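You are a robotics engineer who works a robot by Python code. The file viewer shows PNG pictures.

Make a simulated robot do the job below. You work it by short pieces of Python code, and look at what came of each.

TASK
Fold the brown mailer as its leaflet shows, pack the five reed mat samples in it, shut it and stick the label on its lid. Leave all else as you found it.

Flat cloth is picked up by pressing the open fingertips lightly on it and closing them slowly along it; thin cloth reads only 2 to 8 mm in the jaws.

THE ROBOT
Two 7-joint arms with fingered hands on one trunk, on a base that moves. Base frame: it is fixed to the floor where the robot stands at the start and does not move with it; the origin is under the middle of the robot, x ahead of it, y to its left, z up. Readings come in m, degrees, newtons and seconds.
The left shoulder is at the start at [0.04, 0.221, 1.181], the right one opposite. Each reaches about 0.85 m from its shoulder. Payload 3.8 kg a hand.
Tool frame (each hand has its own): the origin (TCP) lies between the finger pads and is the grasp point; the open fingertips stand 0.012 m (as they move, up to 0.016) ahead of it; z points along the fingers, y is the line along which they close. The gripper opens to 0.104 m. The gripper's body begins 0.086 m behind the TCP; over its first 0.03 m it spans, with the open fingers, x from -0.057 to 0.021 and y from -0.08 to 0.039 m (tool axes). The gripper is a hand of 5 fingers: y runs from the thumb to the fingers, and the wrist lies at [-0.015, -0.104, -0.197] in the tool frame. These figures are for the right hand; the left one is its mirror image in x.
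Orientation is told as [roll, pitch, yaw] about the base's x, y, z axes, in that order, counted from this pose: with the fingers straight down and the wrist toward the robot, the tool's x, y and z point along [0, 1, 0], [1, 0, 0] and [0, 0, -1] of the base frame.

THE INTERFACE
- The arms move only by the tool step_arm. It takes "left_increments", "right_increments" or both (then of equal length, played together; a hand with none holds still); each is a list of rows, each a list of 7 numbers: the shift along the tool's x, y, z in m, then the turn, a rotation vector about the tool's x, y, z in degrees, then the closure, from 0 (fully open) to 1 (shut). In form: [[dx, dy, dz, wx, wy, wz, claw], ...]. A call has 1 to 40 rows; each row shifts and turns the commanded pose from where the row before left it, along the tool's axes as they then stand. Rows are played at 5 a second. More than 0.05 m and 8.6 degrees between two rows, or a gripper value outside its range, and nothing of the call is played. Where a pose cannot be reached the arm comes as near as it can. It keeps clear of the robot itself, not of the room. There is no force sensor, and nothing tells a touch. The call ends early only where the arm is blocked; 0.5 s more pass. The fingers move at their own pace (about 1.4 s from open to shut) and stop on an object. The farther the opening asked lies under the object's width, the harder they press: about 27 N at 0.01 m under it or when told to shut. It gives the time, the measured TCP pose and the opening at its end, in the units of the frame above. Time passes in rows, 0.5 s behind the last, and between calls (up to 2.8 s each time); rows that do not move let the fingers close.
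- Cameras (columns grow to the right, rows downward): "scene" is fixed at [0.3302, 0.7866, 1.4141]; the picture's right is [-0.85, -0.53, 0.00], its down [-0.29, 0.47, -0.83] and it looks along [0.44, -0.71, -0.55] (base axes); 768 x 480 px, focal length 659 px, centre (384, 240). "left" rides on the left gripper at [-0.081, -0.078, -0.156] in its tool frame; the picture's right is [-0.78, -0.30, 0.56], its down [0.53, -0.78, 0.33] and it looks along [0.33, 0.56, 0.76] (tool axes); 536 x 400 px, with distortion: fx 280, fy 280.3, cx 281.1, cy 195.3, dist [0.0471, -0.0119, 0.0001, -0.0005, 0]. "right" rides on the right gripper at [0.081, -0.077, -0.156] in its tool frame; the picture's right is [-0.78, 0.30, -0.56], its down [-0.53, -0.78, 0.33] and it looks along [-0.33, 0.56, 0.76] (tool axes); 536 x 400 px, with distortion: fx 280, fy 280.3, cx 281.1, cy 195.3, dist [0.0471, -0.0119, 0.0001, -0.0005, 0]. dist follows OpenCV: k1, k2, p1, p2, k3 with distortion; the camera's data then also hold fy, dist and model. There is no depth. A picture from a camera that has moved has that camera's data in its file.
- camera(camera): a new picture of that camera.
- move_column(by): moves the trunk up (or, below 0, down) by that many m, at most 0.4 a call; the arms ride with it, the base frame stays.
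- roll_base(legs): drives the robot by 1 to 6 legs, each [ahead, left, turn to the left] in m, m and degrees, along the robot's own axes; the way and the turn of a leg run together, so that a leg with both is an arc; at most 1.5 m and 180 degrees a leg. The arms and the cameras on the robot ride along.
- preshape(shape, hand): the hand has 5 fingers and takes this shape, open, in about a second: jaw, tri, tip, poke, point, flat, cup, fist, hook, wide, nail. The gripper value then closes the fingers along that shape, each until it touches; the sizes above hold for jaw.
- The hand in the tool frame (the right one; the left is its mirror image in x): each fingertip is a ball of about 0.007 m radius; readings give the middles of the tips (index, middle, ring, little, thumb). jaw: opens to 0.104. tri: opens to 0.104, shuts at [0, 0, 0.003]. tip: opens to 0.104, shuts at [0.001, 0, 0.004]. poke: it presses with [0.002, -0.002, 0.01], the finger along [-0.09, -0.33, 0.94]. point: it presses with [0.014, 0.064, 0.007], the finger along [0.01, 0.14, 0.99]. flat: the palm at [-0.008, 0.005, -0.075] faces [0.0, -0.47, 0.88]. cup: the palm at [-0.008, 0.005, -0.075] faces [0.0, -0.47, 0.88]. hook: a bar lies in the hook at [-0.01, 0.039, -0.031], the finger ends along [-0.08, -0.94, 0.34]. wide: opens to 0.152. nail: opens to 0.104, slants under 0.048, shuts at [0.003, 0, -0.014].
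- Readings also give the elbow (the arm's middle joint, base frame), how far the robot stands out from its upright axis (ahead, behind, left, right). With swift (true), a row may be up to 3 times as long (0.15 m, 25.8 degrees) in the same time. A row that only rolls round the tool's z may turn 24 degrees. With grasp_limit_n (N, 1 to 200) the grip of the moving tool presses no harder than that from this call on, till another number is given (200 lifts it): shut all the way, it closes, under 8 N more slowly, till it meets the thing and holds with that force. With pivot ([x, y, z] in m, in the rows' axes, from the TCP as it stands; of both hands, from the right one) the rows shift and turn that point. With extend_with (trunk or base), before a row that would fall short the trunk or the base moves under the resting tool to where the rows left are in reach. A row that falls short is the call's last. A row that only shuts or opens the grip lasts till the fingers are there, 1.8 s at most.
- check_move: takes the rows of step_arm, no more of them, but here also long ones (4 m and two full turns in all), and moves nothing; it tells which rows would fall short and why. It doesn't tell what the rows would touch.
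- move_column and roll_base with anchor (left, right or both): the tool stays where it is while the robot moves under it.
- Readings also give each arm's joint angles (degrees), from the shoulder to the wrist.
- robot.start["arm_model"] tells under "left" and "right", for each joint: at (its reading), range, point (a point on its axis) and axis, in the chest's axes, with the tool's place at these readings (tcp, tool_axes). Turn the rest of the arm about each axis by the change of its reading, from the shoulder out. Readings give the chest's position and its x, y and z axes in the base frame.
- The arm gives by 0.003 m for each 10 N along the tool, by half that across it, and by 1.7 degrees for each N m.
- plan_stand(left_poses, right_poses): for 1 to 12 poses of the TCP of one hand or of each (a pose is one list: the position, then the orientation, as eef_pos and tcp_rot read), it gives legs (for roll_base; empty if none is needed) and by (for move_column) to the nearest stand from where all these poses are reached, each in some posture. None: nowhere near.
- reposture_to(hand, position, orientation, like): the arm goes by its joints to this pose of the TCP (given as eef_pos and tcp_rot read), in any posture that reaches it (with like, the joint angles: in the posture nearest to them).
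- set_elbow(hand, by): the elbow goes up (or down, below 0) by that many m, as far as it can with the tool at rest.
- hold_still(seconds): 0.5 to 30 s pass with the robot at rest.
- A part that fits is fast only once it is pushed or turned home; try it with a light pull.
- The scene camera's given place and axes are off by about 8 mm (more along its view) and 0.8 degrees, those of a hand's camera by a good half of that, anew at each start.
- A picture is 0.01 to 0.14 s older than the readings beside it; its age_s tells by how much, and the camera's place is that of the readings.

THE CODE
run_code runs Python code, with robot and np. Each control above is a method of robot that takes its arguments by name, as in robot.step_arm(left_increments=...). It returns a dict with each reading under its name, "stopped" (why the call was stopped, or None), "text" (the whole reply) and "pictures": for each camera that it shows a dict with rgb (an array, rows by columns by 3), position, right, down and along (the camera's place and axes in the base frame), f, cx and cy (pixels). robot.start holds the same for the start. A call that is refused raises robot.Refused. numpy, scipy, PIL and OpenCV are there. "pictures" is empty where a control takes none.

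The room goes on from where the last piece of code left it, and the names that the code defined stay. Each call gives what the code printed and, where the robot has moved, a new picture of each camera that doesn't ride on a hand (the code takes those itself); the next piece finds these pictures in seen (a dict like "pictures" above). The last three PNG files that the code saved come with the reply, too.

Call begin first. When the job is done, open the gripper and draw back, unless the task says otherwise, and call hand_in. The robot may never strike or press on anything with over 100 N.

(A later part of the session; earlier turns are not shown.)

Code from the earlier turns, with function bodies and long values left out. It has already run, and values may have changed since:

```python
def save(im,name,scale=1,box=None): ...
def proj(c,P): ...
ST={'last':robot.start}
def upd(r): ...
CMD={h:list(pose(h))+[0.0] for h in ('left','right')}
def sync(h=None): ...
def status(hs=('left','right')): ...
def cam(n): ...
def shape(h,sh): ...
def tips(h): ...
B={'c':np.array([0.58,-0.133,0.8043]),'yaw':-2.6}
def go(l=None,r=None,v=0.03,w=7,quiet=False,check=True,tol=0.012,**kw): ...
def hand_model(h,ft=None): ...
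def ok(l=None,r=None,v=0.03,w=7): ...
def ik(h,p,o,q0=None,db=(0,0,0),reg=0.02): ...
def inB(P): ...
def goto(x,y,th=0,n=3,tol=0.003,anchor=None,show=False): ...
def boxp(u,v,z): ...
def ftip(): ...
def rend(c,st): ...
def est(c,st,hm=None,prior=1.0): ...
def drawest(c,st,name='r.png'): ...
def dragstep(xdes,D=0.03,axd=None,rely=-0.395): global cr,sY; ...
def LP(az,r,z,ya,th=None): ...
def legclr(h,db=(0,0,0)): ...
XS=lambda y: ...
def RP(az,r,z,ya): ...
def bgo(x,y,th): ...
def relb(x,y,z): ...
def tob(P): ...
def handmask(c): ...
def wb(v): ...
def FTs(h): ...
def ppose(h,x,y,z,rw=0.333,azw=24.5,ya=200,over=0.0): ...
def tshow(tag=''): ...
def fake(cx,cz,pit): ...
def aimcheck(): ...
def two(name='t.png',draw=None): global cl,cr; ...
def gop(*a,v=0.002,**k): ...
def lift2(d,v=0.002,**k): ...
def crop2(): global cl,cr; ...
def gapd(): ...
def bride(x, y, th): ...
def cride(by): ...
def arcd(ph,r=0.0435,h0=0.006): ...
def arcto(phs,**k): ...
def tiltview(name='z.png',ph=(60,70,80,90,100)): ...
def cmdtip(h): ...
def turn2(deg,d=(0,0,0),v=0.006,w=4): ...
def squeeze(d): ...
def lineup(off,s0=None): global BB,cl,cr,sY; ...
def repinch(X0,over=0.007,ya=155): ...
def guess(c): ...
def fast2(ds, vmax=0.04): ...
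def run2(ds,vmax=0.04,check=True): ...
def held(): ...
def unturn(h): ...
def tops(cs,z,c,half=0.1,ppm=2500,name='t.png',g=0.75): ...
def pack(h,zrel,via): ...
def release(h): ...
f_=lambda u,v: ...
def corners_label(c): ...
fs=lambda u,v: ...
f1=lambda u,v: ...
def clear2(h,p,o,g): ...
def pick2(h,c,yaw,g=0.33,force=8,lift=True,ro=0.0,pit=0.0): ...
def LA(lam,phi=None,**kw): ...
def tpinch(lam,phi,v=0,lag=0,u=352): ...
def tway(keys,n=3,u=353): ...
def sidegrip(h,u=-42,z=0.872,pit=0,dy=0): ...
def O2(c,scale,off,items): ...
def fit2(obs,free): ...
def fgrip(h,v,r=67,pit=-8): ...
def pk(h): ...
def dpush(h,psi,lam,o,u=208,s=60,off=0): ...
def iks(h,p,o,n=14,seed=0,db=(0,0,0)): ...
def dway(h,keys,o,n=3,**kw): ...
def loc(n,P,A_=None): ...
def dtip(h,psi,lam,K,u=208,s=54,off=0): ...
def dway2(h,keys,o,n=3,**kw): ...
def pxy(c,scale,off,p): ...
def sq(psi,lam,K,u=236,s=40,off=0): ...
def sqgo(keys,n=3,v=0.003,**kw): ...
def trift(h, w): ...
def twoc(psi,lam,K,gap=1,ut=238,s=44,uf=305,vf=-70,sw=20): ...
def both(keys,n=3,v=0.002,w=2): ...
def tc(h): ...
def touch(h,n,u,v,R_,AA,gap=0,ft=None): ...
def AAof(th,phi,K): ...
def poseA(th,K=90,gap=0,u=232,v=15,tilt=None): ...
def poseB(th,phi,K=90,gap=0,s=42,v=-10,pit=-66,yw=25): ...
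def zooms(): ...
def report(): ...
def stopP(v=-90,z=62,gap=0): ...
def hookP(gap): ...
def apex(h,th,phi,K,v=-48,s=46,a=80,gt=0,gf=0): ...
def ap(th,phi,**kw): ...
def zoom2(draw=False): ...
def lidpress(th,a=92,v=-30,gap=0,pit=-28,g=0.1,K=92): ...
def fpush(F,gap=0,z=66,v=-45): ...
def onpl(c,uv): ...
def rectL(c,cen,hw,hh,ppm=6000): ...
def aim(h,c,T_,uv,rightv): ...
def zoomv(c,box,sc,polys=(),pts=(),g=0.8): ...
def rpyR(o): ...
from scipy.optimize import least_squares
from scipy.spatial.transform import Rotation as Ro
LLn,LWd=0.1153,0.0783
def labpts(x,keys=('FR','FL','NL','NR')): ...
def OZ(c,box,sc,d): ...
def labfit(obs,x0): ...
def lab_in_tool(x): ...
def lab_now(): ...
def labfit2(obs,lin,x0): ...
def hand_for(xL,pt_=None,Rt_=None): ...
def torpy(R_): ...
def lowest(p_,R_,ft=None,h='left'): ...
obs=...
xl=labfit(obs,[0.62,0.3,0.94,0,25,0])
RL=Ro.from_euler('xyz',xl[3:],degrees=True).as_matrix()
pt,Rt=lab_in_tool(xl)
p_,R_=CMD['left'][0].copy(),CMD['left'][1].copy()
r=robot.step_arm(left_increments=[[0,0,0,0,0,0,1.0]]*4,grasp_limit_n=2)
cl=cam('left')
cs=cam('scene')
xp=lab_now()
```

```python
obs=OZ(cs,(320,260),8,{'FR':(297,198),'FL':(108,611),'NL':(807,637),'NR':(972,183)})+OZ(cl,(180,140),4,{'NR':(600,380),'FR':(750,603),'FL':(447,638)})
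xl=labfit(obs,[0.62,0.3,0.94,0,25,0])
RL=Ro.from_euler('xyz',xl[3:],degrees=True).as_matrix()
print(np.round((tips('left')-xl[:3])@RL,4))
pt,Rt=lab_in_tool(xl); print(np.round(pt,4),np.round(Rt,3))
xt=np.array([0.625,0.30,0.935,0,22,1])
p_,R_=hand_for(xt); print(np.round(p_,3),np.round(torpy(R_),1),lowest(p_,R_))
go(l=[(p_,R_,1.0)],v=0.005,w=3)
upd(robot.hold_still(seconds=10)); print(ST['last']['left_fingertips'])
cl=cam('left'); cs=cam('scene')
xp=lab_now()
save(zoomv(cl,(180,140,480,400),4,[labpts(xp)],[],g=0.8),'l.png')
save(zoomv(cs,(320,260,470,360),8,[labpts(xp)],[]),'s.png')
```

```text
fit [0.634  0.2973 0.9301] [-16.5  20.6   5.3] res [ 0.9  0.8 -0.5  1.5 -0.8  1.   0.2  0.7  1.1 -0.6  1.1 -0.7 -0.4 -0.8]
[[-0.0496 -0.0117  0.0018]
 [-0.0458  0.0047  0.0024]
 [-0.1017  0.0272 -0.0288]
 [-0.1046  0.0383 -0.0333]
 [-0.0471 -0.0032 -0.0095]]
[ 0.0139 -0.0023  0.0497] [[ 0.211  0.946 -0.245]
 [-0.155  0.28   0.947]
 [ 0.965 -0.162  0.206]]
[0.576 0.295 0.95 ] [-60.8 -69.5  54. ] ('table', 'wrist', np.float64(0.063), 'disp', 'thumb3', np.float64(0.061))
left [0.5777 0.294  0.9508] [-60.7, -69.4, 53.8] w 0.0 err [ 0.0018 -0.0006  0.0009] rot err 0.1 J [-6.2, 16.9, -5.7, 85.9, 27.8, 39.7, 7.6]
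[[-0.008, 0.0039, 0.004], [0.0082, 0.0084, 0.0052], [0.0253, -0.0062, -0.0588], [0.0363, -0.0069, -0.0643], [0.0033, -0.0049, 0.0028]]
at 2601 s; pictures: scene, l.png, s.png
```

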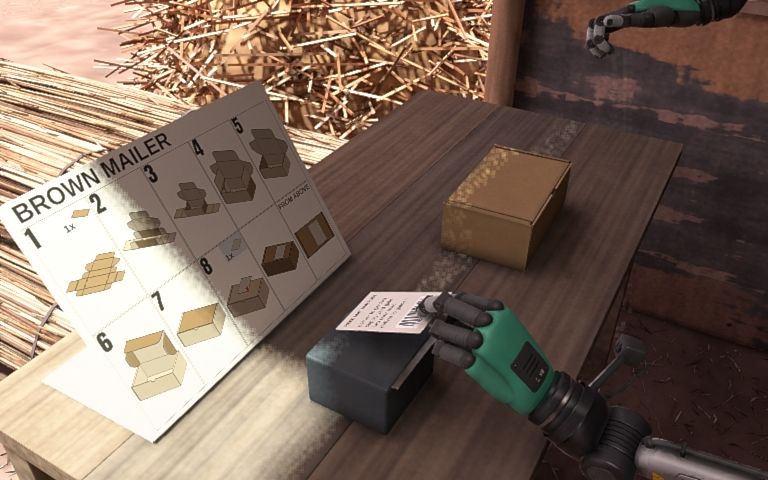

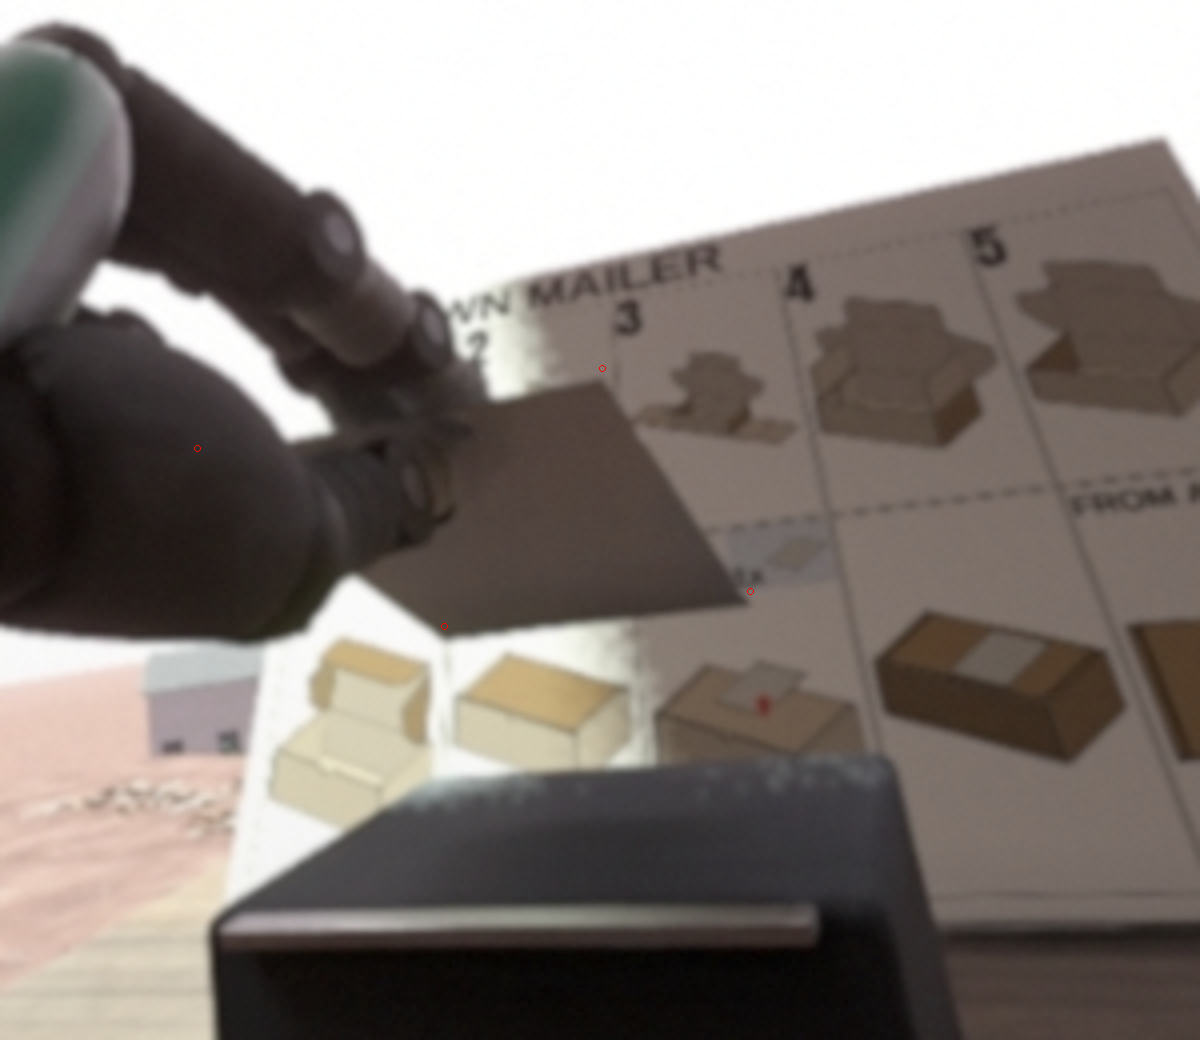

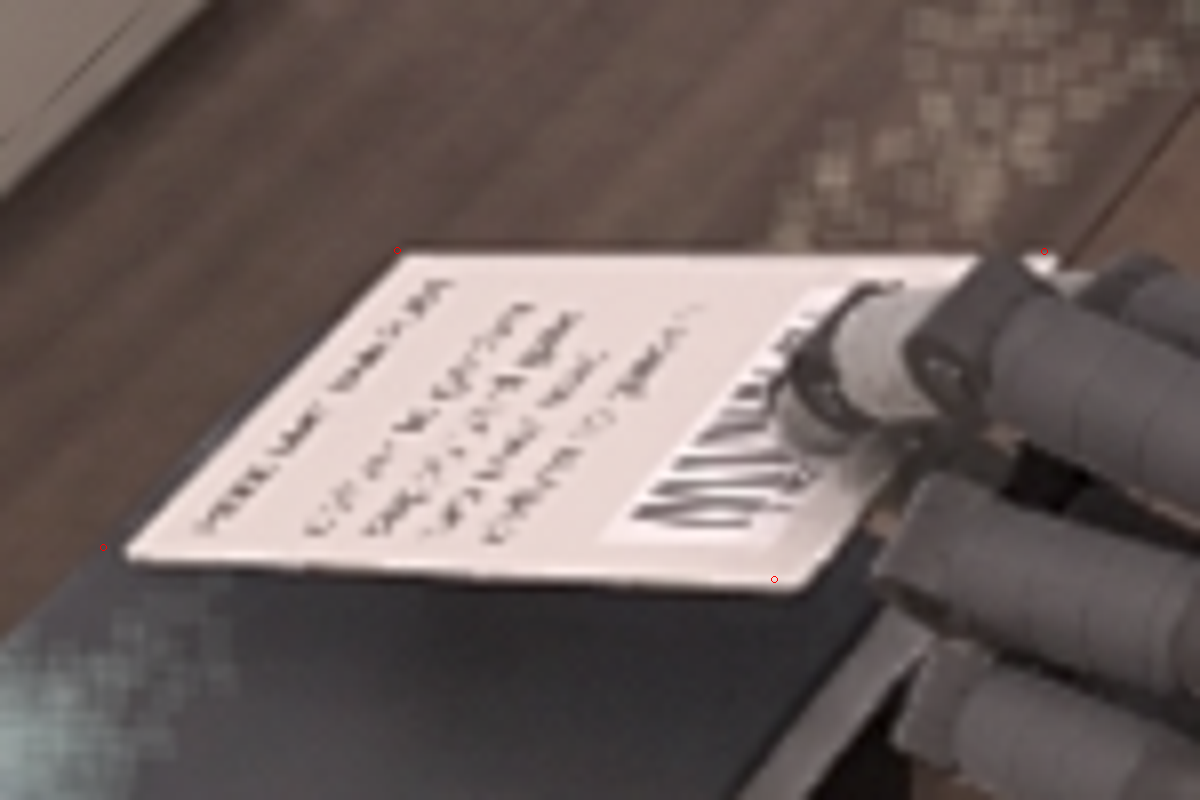

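```python
print(boxp(0,0,0),boxp(0.057,-0.0205,0.0857),inB(np.array([0.7,-0.15,0.89])))
ZL=0.8905
def lab_target(th,dz=0,du=0,dv=0,dyaw=0,roll=0):
    far=boxp(0.057+du,-0.0205+dv,0); far=np.array([far[0],far[1],ZL+dz])
    o=np.array([roll,th,B['yaw']+dyaw]); RL=Ro.from_euler('xyz',o,degrees=True).as_matrix()
    return np.concatenate([far-RL[:,0]*LLn/2,o])
def boxclear(p_,R_,h='left',ft=None):
    P_,r_,n_=hand_model(h,np.array(ST['last'][h+'_fingertips']) if ft is None else ft)
    Wp=p_+P_@R_.T; Q=np.array([inB(x) for x in Wp])
    lo=np.array([-0.072,-0.12,0]); hi=np.array([0.069,0.12,0.89-B['c'][2]])
    d=np.linalg.norm(np.maximum(np.maximum(lo-Q,Q-hi),0),axis=1)-r_
    return n_[d.argmin()],round(float(d.min()),4)
qn=np.array(ST['last']['left_joint angles']); qr=np.array(ST['last']['right_joint angles'])
b0=np.array(ST['last']['robot x, y, heading'])
for bx,by in [(0.08,-0.16),(0.11,-0.16),(0.14,-0.16)]:
    db=(bx-b0[0],by-b0[1],0)
    for th in (14,18,22):
        p_,R_=hand_for(lab_target(th))
        q,m=ik('left',p_,R_,q0=qn,db=db)[:2]
        print(bx,th,np.round(p_,3),np.round(torpy(R_)),np.round(q),round(m,3),lowest(p_,R_)[:3],boxclear(p_,R_))
    for o in ([0,0,60],[0,0,90],[20,0,30],[0,-20,80]):
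        q,m=ik('right',np.array([0.705,-0.152,0.90]),o,q0=qr,db=db)[:2]; print('   R',o,np.round(q),round(m,3))
```

```text
[ 0.6598 -0.1353  0.    ] [ 0.6599 -0.1354  0.0857] [ 38.7 -18.2  85.7]
0.08 14 [ 0.554 -0.15   0.912] [-83. -73.  79.] [ 10.   4. -53.  63.  55.  79. -30.] 0.006 ('table', 'wrist', np.float64(0.032)) ('thumb3', 145.5842)
0.08 18 [ 0.556 -0.149  0.92 ] [-71. -72.  68.] [  7.   5. -50.  70.  56.  73. -33.] 0.018 ('table', 'wrist', np.float64(0.048)) ('thumb3', 149.9028)
0.08 22 [ 0.558 -0.149  0.927] [-61. -69.  58.] [  5.   7. -49.  77.  60.  68. -38.] 0.022 ('table', 'wrist', np.float64(0.063)) ('thumb3', 153.9132)
   R [0, 0, 60] [ 67.   5. -65.  38.  81. -52. -41.] 0.011
   R [0, 0, 90] [ 74.  -6. -69.  11. 102. -67. -85.] 21.539
   R [20, 0, 30] [ 62.  11. -62.  45.  78. -47.  -5.] 0.005
   R [0, -20, 80] [ 67.  -2. -41.  11.  98. -64. -94.] 7.258
0.11 14 [ 0.554 -0.15   0.912] [-83. -73.  79.] [  5.   5. -51.  68.  51.  79. -31.] 0.005 ('table', 'wrist', np.float64(0.032)) ('thumb3', 145.5842)
0.11 18 [ 0.556 -0.149  0.92 ] [-71. -72.  68.] [  1.   6. -48.  75.  51.  72. -34.] 0.02 ('table', 'wrist', np.float64(0.048)) ('thumb3', 149.9028)
0.11 22 [ 0.558 -0.149  0.927] [-61. -69.  58.] [  2.  10. -53.  81.  62.  71. -41.] 0.003 ('table', 'wrist', np.float64(0.063)) ('thumb3', 153.9132)
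   R [0, 0, 60] [ 62.  13. -66.  55.  75. -53. -30.] 0.002
   R [0, 0, 90] [ 73.  -6. -66.  12.  98. -69. -85.] 2.754
   R [20, 0, 30] [ 58.  17. -62.  59.  71. -48.   5.] 0.001
   R [0, -20, 80] [ 56.   8. -44.  38.  96. -62. -80.] 0.01
0.14 14 [ 0.554 -0.15   0.912] [-83. -73.  79.] [ -1.   6. -50.  72.  47.  79. -31.] 0.038 ('table', 'wrist', np.float64(0.032)) ('thumb3', 145.5842)
0.14 18 [ 0.556 -0.149  0.92 ] [-71. -72.  68.] [ -4.   7. -48.  79.  50.  74. -35.] 0.005 ('table', 'wrist', np.float64(0.048)) ('thumb3', 149.9028)
0.14 22 [ 0.558 -0.149  0.927] [-61. -69.  58.] [ -5.   9. -49.  85.  55.  69. -40.] 0.018 ('table', 'wrist', np.float64(0.063)) ('thumb3', 153.9132)
   R [0, 0, 60] [ 59.  19. -66.  67.  70. -53. -23.] 0.001
   R [0, 0, 90] [ 65.   8. -64.  43.  91. -67. -69.] 0.007
   R [20, 0, 30] [ 52.  21. -59.  71.  64. -50.  11.] 0.01
   R [0, -20, 80] [ 50.  15. -46.  55.  93. -60. -72.] 0.002
at 2601 s; pictures: none, as the robot has not moved
```

```python
def lab_target(th,dz=0,du=0,dv=0,dyaw=0,roll=0):
    far=boxp(57+du,-20.5+dv,ZL+dz)
    o=np.array([roll,th,B['yaw']+dyaw]); RL=Ro.from_euler('xyz',o,degrees=True).as_matrix()
    return np.concatenate([far-RL[:,0]*LLn/2,o])
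def boxclear(p_,R_,h='left',ft=None):
    P_,r_,n_=hand_model(h,np.array(ST['last'][h+'_fingertips']) if ft is None else ft)
    Wp=p_+P_@R_.T; Q=np.array([inB(x) for x in Wp])/1000
    lo=np.array([-0.072,-0.12,0]); hi=np.array([0.069,0.12,0.89-B['c'][2]])
    d=np.linalg.norm(np.maximum(np.maximum(lo-Q,Q-hi),0),axis=1)-r_
    return n_[d.argmin()],round(float(d.min()),4)
print(np.round(lab_target(16),4))
for bx,by in [(0.11,-0.16),(0.14,-0.16),(0.17,-0.16)]:
    db=(bx-b0[0],by-b0[1],0)
    for th in (12,15,18,22):
        p_,R_=hand_for(lab_target(th))
        q,m=ik('left',p_,R_,q0=qn,db=db)[:2]
        print(bx,th,np.round(p_,3),np.round(torpy(R_)),np.round(q),round(m,3),lowest(p_,R_)[:3],boxclear(p_,R_))
```

```text
[ 0.6632 -0.1556  0.9064  0.     16.      5.1711]
0.11 12 [ 0.612 -0.165  0.909] [-90. -74.  86.] [ 18.  -1. -56.  49.  57.  84. -26.] 0.012 ('table', 'wrist', np.float64(-0.015)) ('thumb2', -0.0011)
0.11 15 [ 0.613 -0.165  0.914] [-80. -73.  76.] [ 16.   1. -56.  56.  59.  79. -30.] 0.008 ('table', 'wrist', np.float64(-0.001)) ('thumb2', 0.0053)
0.11 18 [ 0.614 -0.165  0.92 ] [-71. -72.  68.] [ 14.   2. -53.  63.  60.  75. -33.] 0.015 ('table', 'wrist', np.float64(0.013)) ('thumb2', 0.0117)
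0.11 22 [ 0.617 -0.164  0.927] [-61. -69.  58.] [ 12.   5. -53.  70.  65.  70. -39.] 0.018 ('table', 'wrist', np.float64(0.032)) ('thumb2', 0.0206)
0.14 12 [ 0.612 -0.165  0.909] [-90. -74.  86.] [ 12.   1. -54.  56.  54.  83. -28.] 0.009 ('table', 'wrist', np.float64(-0.015)) ('thumb2', -0.0011)
0.14 15 [ 0.613 -0.165  0.914] [-80. -73.  76.] [ 11.   3. -54.  62.  56.  79. -32.] 0.007 ('table', 'wrist', np.float64(-0.001)) ('thumb2', 0.0053)
0.14 18 [ 0.614 -0.165  0.92 ] [-71. -72.  68.] [  9.   5. -54.  68.  60.  76. -35.] 0.005 ('table', 'wrist', np.float64(0.013)) ('thumb2', 0.0117)
0.14 22 [ 0.617 -0.164  0.927] [-61. -69.  58.] [  5.   5. -50.  75.  60.  69. -39.] 0.025 ('table', 'wrist', np.float64(0.032)) ('thumb2', 0.0206)
0.17 12 [ 0.612 -0.165  0.909] [-90. -74.  86.] [  7.   2. -53.  62.  50.  83. -30.] 0.008 ('table', 'wrist', np.float64(-0.015)) ('thumb2', -0.0011)
0.17 15 [ 0.613 -0.165  0.914] [-80. -73.  76.] [  5.   4. -53.  68.  53.  79. -33.] 0.015 ('table', 'wrist', np.float64(-0.001)) ('thumb2', 0.0053)
0.17 18 [ 0.614 -0.165  0.92 ] [-71. -72.  68.] [  3.   5. -51.  73.  53.  74. -36.] 0.006 ('table', 'wrist', np.float64(0.013)) ('thumb2', 0.0117)
0.17 22 [ 0.617 -0.164  0.927] [-61. -69.  58.] [  1.   6. -51.  79.  58.  70. -40.] 0.005 ('table', 'wrist', np.float64(0.032)) ('thumb2', 0.0206)
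at 2601 s; pictures: none, as the robot has not moved
```

```python
p_,R_=CMD['left'][0].copy(),CMD['left'][1].copy()
go(l=[(p_+[-0.01,0,0.045],R_,1.0)],v=0.01)
goto(0.15,-0.158,0)
sync()
a=aimcheck()
for h in ('left','right'): CMD[h][0]+=a[h]
print(CMD['left'][2],CMD['right'][2])
shape('right','poke')
status()
print(ST['last']['left_fingertips'],ST['last']['right_fingertips'])
cl=cam('left')
save(zoomv(cl,(180,140,480,400),4,[labpts(lab_now())],[],g=0.8),'l.png')
```

```text
left [0.5673 0.2948 0.996 ] [-60.7, -69.2, 54.0] w 0.0 err [0.0014 0.0002 0.0011] rot err 0.3 J [-10.5, 16.6, -2.0, 97.5, 29.4, 31.9, 5.1]
1.0 0.0
left [0.6734 0.1138 0.9955] [-60.7, -69.4, 54.0] w 0.0 err [-0.0002  0.0002 -0.0008] rot err 0.3 J [-10.5, 16.5, -2.0, 97.5, 29.3, 32.0, 5.0]
right [ 0.653  -0.4034  1.0681] [30.2, -20.2, 9.7] w 0.0 err [-0.0005  0.     -0.0006] rot err 0.1 J [7.4, 60.1, -3.8, 112.5, 83.0, -41.5, 9.8]
[[-0.008, 0.0039, 0.004], [0.0082, 0.0084, 0.0052], [0.0253, -0.0062, -0.0588], [0.0363, -0.0069, -0.0643], [0.0033, -0.0049, 0.0028]] [[0.0017, 0.0061, 0.0042], [-0.0089, -0.0025, -0.0447], [-0.0256, -0.007, -0.052], [-0.0392, -0.0082, -0.0554], [0.0106, 0.0014, -0.0399]]
at 2608 s; pictures: scene, l.png
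```

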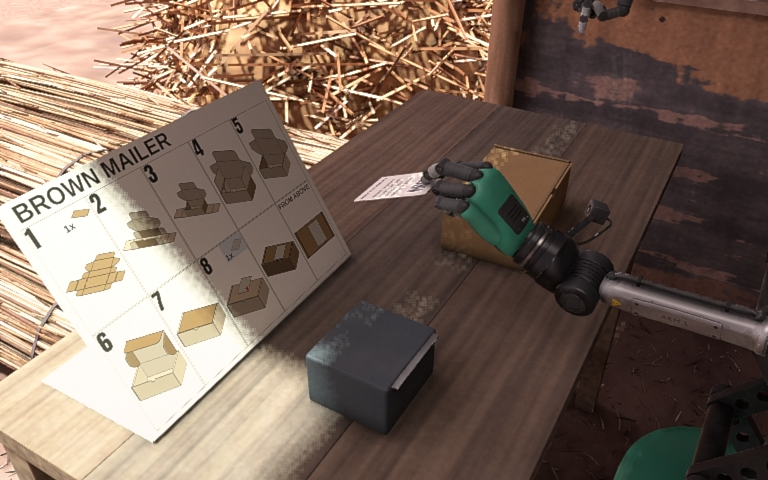

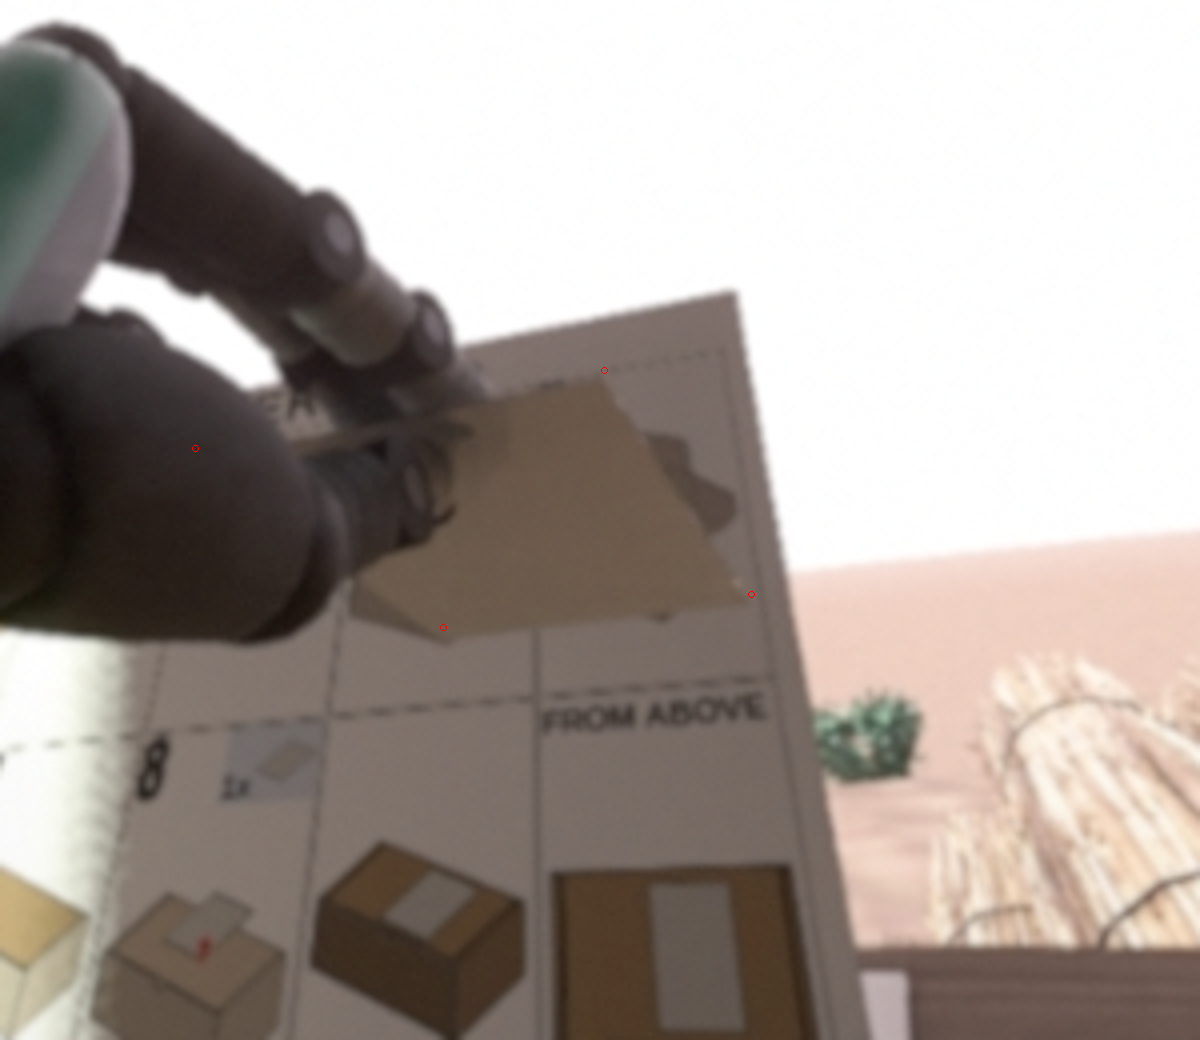

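```python
oR=[0,0,80]
print(ok(r=[(np.array([0.70,-0.30,1.04]),[15,-10,45],0.0),(np.array([0.705,-0.20,0.96]),oR,0.0)]))
go(r=[(np.array([0.70,-0.30,1.04]),[15,-10,45],0.0),(np.array([0.705,-0.20,0.96]),oR,0.0)])
cr=cam('right'); cs=cam('scene')
LIDC=np.array([boxp(u,v,0.890) for u,v in [(67,-105),(67,105),(-68,105),(-68,-105)]])
TGT=labpts(lab_target(0))
save(zoomv(cr,(0,0,536,400),2,[LIDC],TGT,g=0.8),'r.png')
save(zoomv(cs,(420,120,600,280),6,[LIDC],TGT),'s.png')
```

```text
True
right [ 0.7051 -0.2     0.9593] [-0.2, 0.1, 80.1] w 0.0 err [ 0.0001  0.     -0.0007] rot err 0.2 J [57.0, 19.0, -48.1, 67.1, 75.9, -74.7, -50.0]
at 2610 s; pictures: scene, r.png, s.png
```

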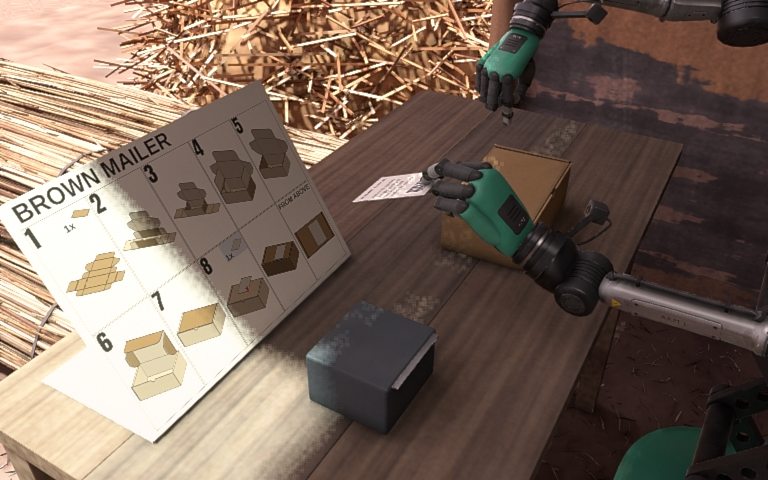

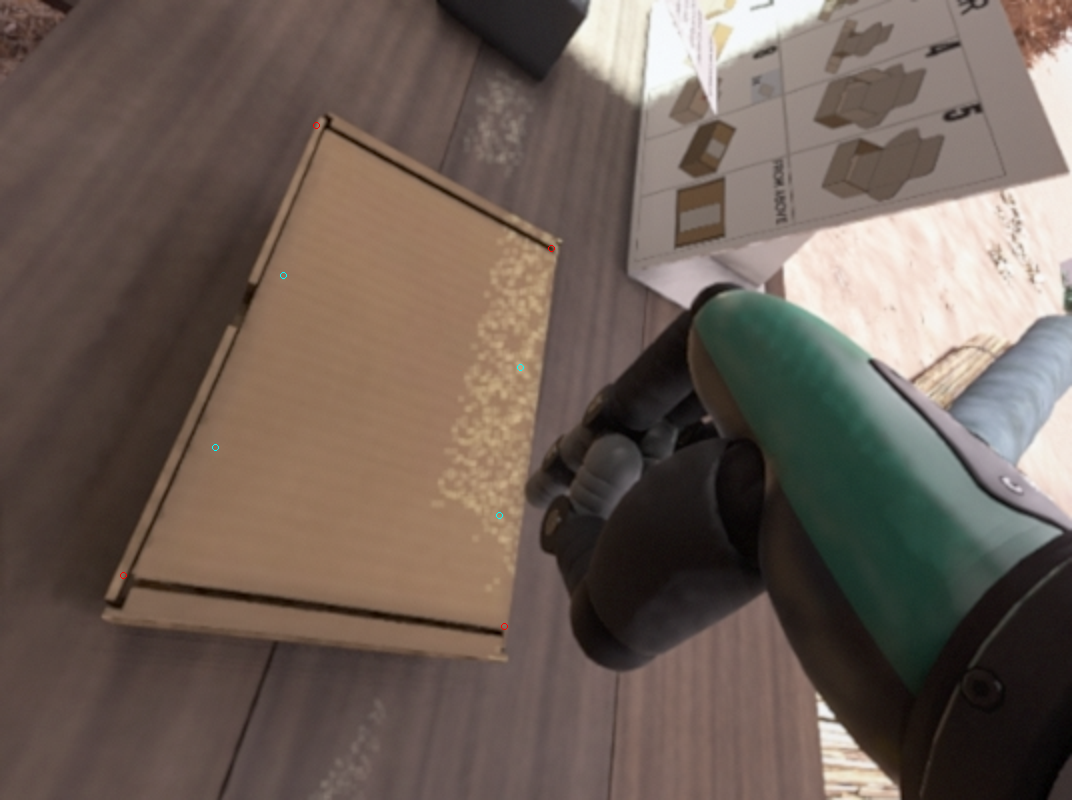

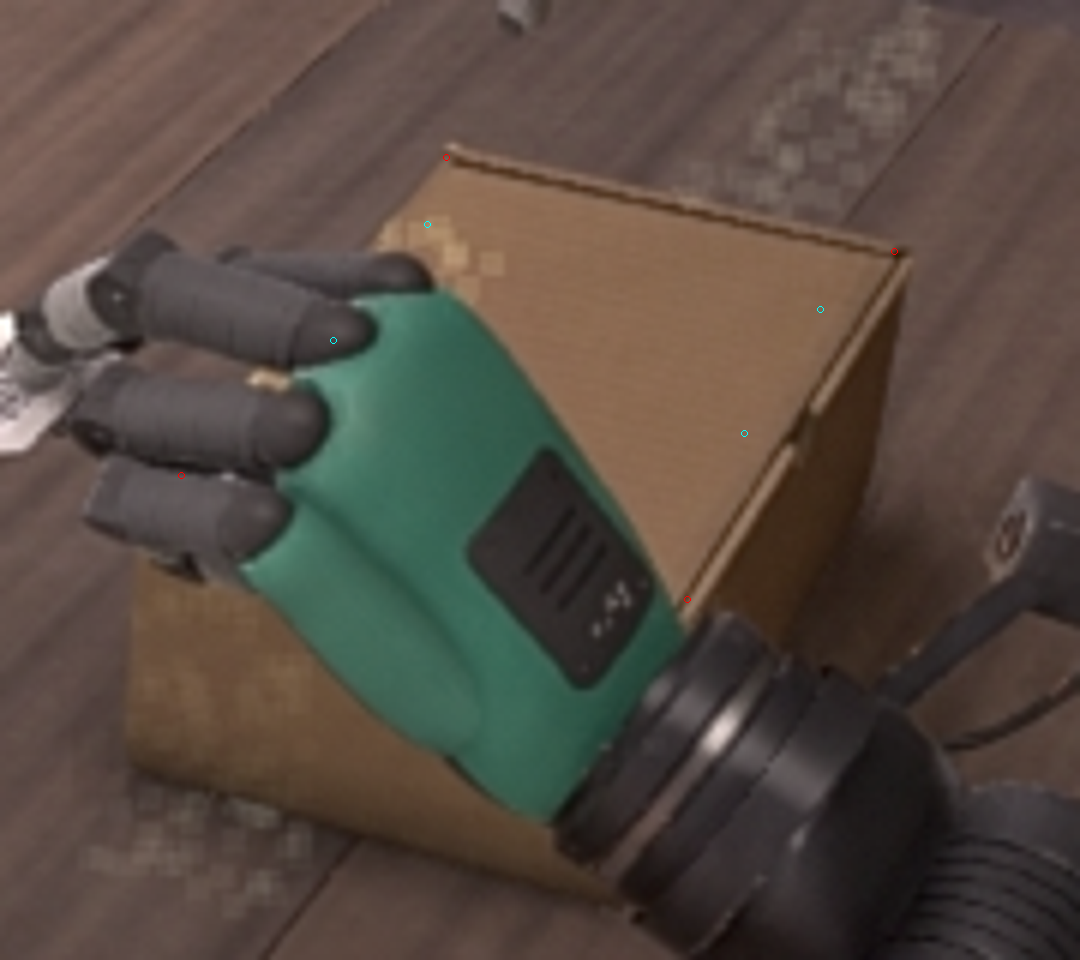

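```python
go(r=[(np.array([0.715,-0.265,0.97]),oR,0.0)])
p1,R1=hand_for(lab_target(22,dz=0.065,du=1.5))
p2,R2=hand_for(lab_target(22,dz=0.025,du=1.5))
way=[(np.array([p1[0]+0.01,0.08,p1[2]]),R1,1.0),(p1,R1,1.0),(p2,R2,1.0)]
print(ok(l=way))
go(l=way,v=0.015,w=3)
print(ST['last']['left_fingertips'],ST['last']['left_elbow'])
cl=cam('left'); cr=cam('right'); cs=cam('scene')
xp=lab_now(); print(np.round(xp,4))
save(zoomv(cr,(40,20,340,320),4,[LIDC,labpts(xp)],TGT,g=0.8),'r.png')
save(zoomv(cs,(420,100,600,260),6,[LIDC,labpts(xp)],TGT),'s.png')
save(zoomv(cl,(180,140,480,400),4,[labpts(xp),LIDC],TGT,g=0.8),'l.png')
```

```text
right [ 0.715  -0.2655  0.9704] [0.0, -0.1, 80.0] w 0.0 err [ 0.     -0.0005  0.0004] rot err 0.1 J [57.1, 24.7, -44.3, 66.3, 79.4, -78.4, -55.9]
True
left [ 0.6202 -0.1654  0.9513] [-61.4, -69.5, 58.5] w 0.0 err [ 0.0021 -0.0011 -0.0007] rot err 0.3 J [0.6, 3.4, -45.0, 81.9, 54.7, 63.1, -40.8]
[[-0.008, 0.0039, 0.004], [0.0082, 0.0084, 0.0052], [0.0253, -0.0062, -0.0588], [0.0363, -0.0069, -0.0643], [0.0035, -0.0059, 0.0024]] [0.1839, 0.0564, 0.9784]
[ 0.6689 -0.1566  0.9366 -0.112  21.8322  4.9609]
at 2617 s; pictures: scene, r.png, s.png, l.png
```

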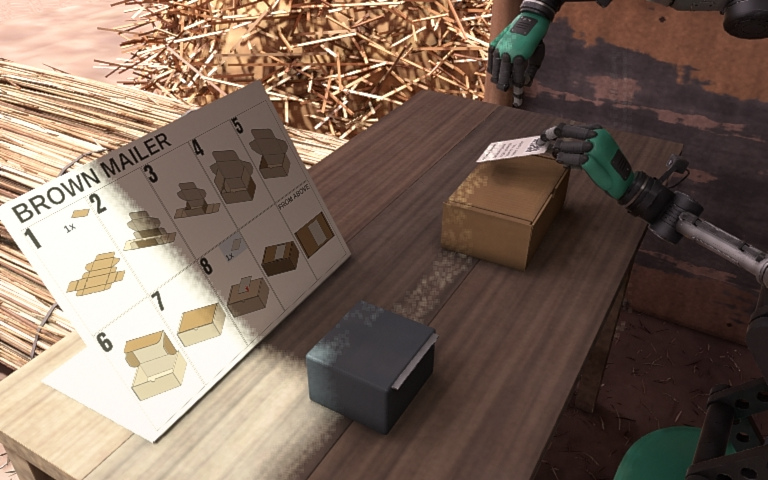

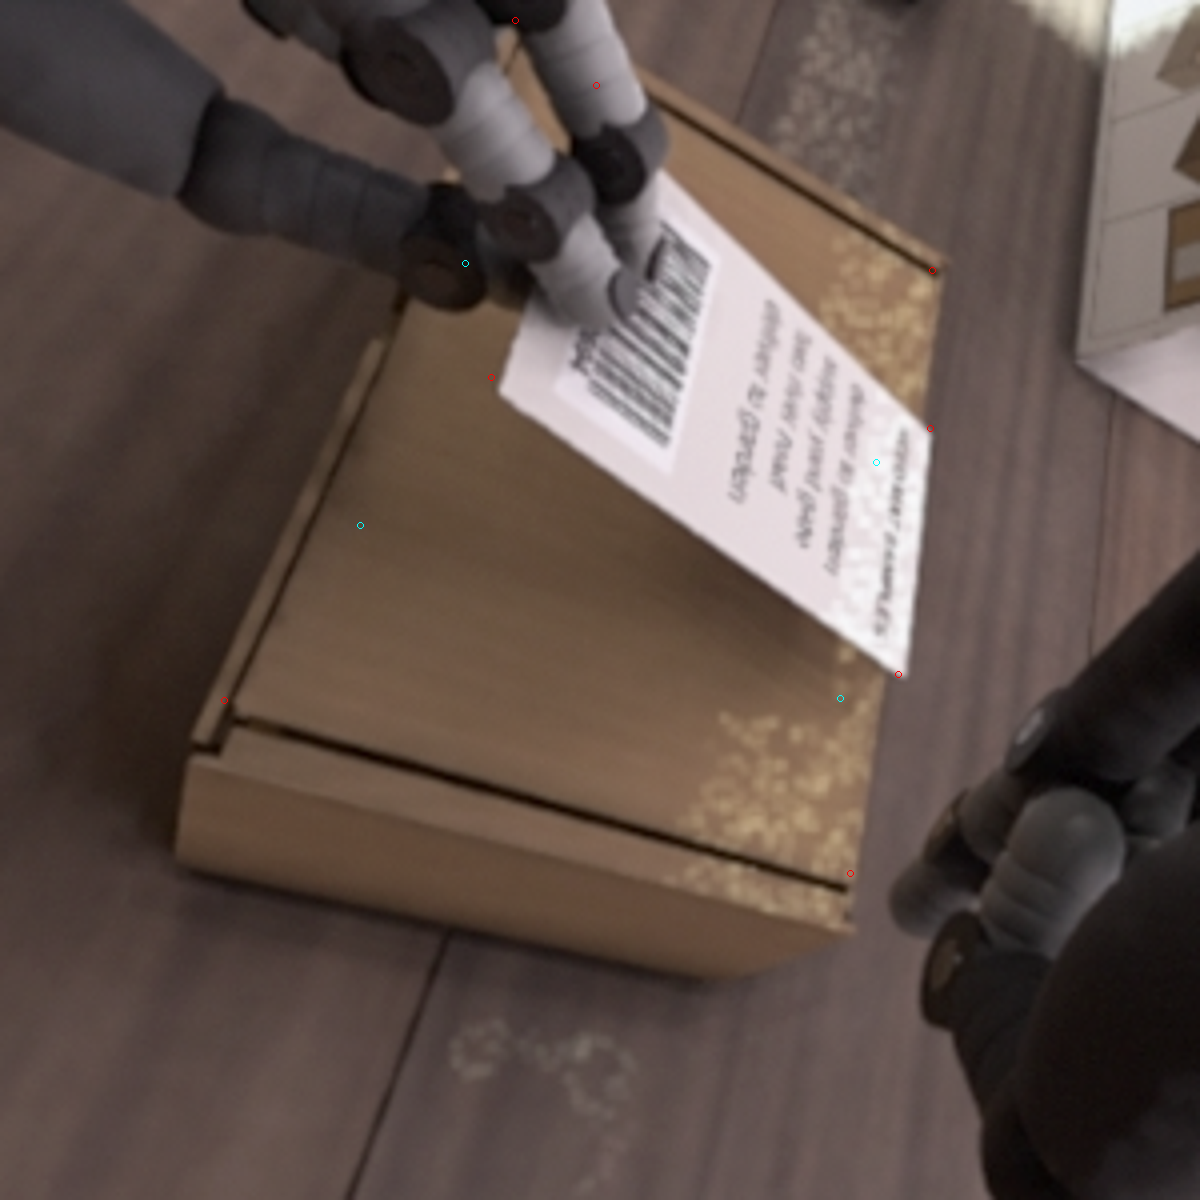

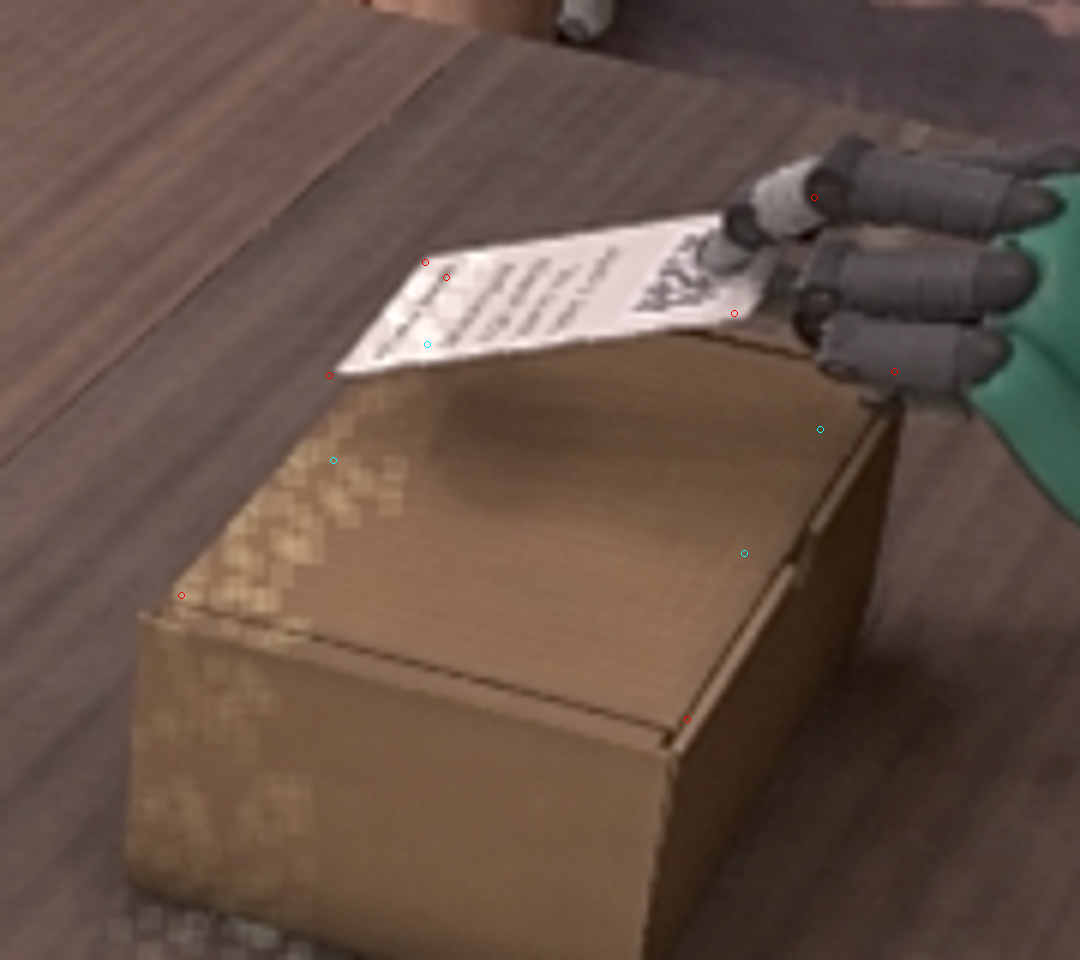

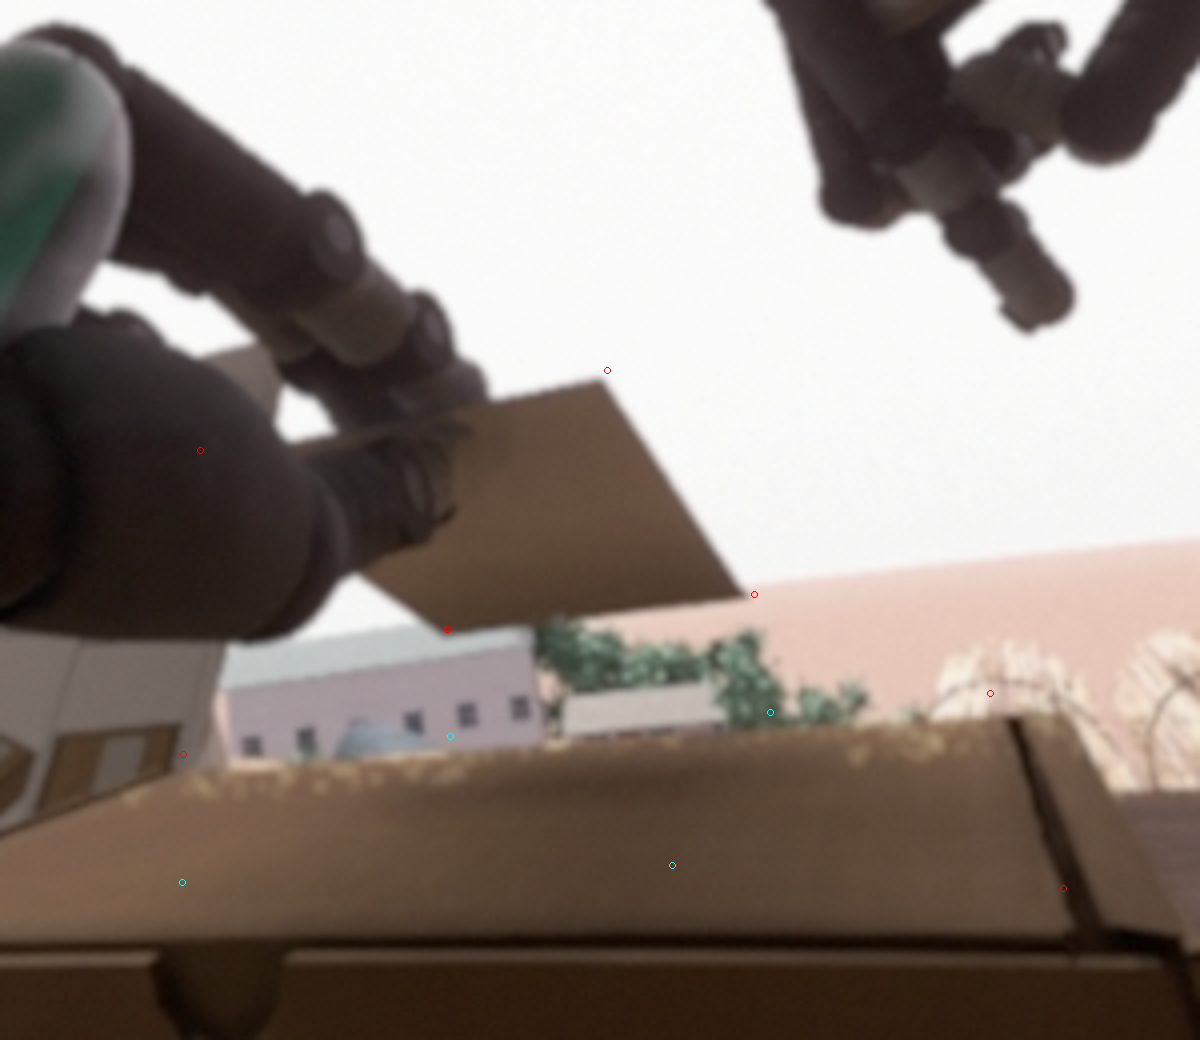

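```python
obs=OZ(cr,(40,20),4,{'NR':(497,392),'FR':(905,679),'FL':(932,432)})+OZ(cs,(420,100),6,{'FR':(425,258),'FL':(335,374),'NL':(745,316)})+OZ(cl,(180,140),4,{'NR':(601,379),'FR':(750,597),'FL':(445,634)})
xl=labfit(obs,xp); print([np.round(inB(P),1) for P in labpts(xl)])
ob2=OZ(cr,(40,20),4,{'BR':(847,886),'FR':(237,712),'BL':(940,275)})+OZ(cs,(420,100),6,{'BL':(172,600),'FL':(670,730)})+OZ(cl,(180,140),4,{'BR':(1007,718),'FR':(1072,935)})
def lidpts(x):
    cx,cy,zb,zf,yaw,hl,hw=x; c_,s_=np.cos(np.radians(yaw)),np.sin(np.radians(yaw))
    f=lambda u,v,z:np.array([cx+u*c_-v*s_,cy+u*s_+v*c_,z])
    return {'BR':f(hl,-hw,zb),'BL':f(hl,hw,zb),'FR':f(-hl,-hw,zf),'FL':f(-hl,hw,zf)}
s=least_squares(lambda x:np.concatenate([np.array(proj(c,lidpts(x)[k]))[:2]-uv for c,k,uv in ob2]),[0.66,-0.135,0.886,0.886,5,0.067,0.105],x_scale=[.001,.001,.001,.001,1,.001,.001])
print(np.round(s.x,4),np.round(s.fun,1)); xlid=s.x
print({k:np.round(inB(v),1) for k,v in lidpts(xlid).items()})
print(np.round(tips('right')[0],4))
```

```text
fit [ 0.6696 -0.1562  0.9355] [-0.6 21.2  5.3] res [-0.6 -2.  -0.4 -1.3 -0.3 -0.6 -0.7  0.8 -1.4  0.7 -2.   0.6  2.4  0.1  0.7 -0.4  0.4 -0.3]
[array([ 61.9, -60.7, 110.7]), array([ 61.3,  17.6, 109.9]), array([-46.1,  17.3, 151.6]), array([-45.6, -60.9, 152.4])]
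[ 0.6621 -0.1347  0.8859  0.8851  4.4925  0.067   0.1061] [-0.4 -0.7 -0.4 -0.1 -1.2  1.8 -0.8  1.1 -0.9  1.  -0.8 -1.4  0.6 -0.4]
{'BR': array([  68. , -106.5,   81.6]), 'BL': array([ 70.5, 105.7,  81.6]), 'FR': array([ -66. , -104.9,   80.8]), 'FL': array([-63.5, 107.3,  80.8])}
[ 0.7125 -0.265   0.967 ]
at 2617 s; pictures: none, as the robot has not moved
```

```python
LID=dict(c=xlid[:2].copy(),yaw=float(xlid[4]),z=0.8857)
def lidp(u,v,h=0):
    a=np.radians(LID['yaw']); return np.array([LID['c'][0]+(u*np.cos(a)-v*np.sin(a))/1000,LID['c'][1]+(u*np.sin(a)+v*np.cos(a))/1000,LID['z']+h/1000])
def inL(P):
    a=np.radians(LID['yaw']); d=np.array(P[:2])-LID['c']
    return np.array([d[0]*np.cos(a)+d[1]*np.sin(a),-d[0]*np.sin(a)+d[1]*np.cos(a),P[2]-LID['z']])*1000
def lab_target(th,dz=0,du=0,dv=0,dyaw=0,roll=0):
    far=lidp(56.8+du,-20.5+dv,0.5+dz)
    o=np.array([roll,th,LID['yaw']+dyaw]); RL=Ro.from_euler('xyz',o,degrees=True).as_matrix()
    return np.concatenate([far-RL[:,0]*LLn/2,o])
LIDC=np.array([lidp(u,v) for u,v in [(67,-106),(67,106),(-67,106),(-67,-106)]]); TGT=labpts(lab_target(0))
# in-hand pose relative to the COMMANDED pose (readings are noisy)
pc,Rc=CMD['left'][0],CMD['left'][1]
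RL=Ro.from_euler('xyz',xl[3:],degrees=True).as_matrix()
ptc,Rtc=Rc.T@(xl[:3]-pc),Rc.T@RL
pt,Rt=lab_in_tool(xl)
p3,R3=hand_for(lab_target(21.5,dz=3.5),ptc,Rtc)
print(np.round(p3,4),lowest(p3,R3),boxclear(p3,R3))
go(l=[(p3,R3,1.0)],r=[(np.array([0.712,-0.225,0.935]),oR,0.0)],v=0.005,w=2)
cl=cam('left'); cr=cam('right'); cs=cam('scene')
xp=lab_now(); print([np.round(inL(P),1) for P in labpts(xp)])
save(zoomv(cr,(40,20,340,320),4,[LIDC,labpts(xp)],TGT,g=0.8),'r.png')
save(zoomv(cs,(420,100,600,260),6,[LIDC,labpts(xp)],TGT),'s.png')
save(zoomv(cl,(180,140,480,400),4,[labpts(xp),LIDC],TGT,g=0.8),'l.png')
```

```text
[ 0.6152 -0.1622  0.9275] ('table', 'wrist', np.float64(0.034), 'disp', 'palm', np.float64(0.344)) ('thumb2', 0.0209)
left [ 0.616  -0.1628  0.9273] [-59.0, -69.9, 55.3] w 0.0 err [ 0.0008 -0.0006 -0.0002] rot err 0.1 J [1.1, 3.7, -45.5, 77.6, 53.6, 64.8, -37.6]
right [ 0.7112 -0.2241  0.9344] [0.0, 0.0, 80.0] w 0.0 err [-0.0008  0.0009 -0.0006] rot err 0.0 J [55.4, 19.7, -46.6, 63.1, 76.4, -73.9, -55.5]
[array([ 55.5, -58.6,   4.1]), array([55.3, 19.7,  4.4]), array([-51.8,  19.3,  46.9]), array([-51.7, -59. ,  46.6])]
at 2619 s; pictures: scene, r.png, s.png, l.png
```

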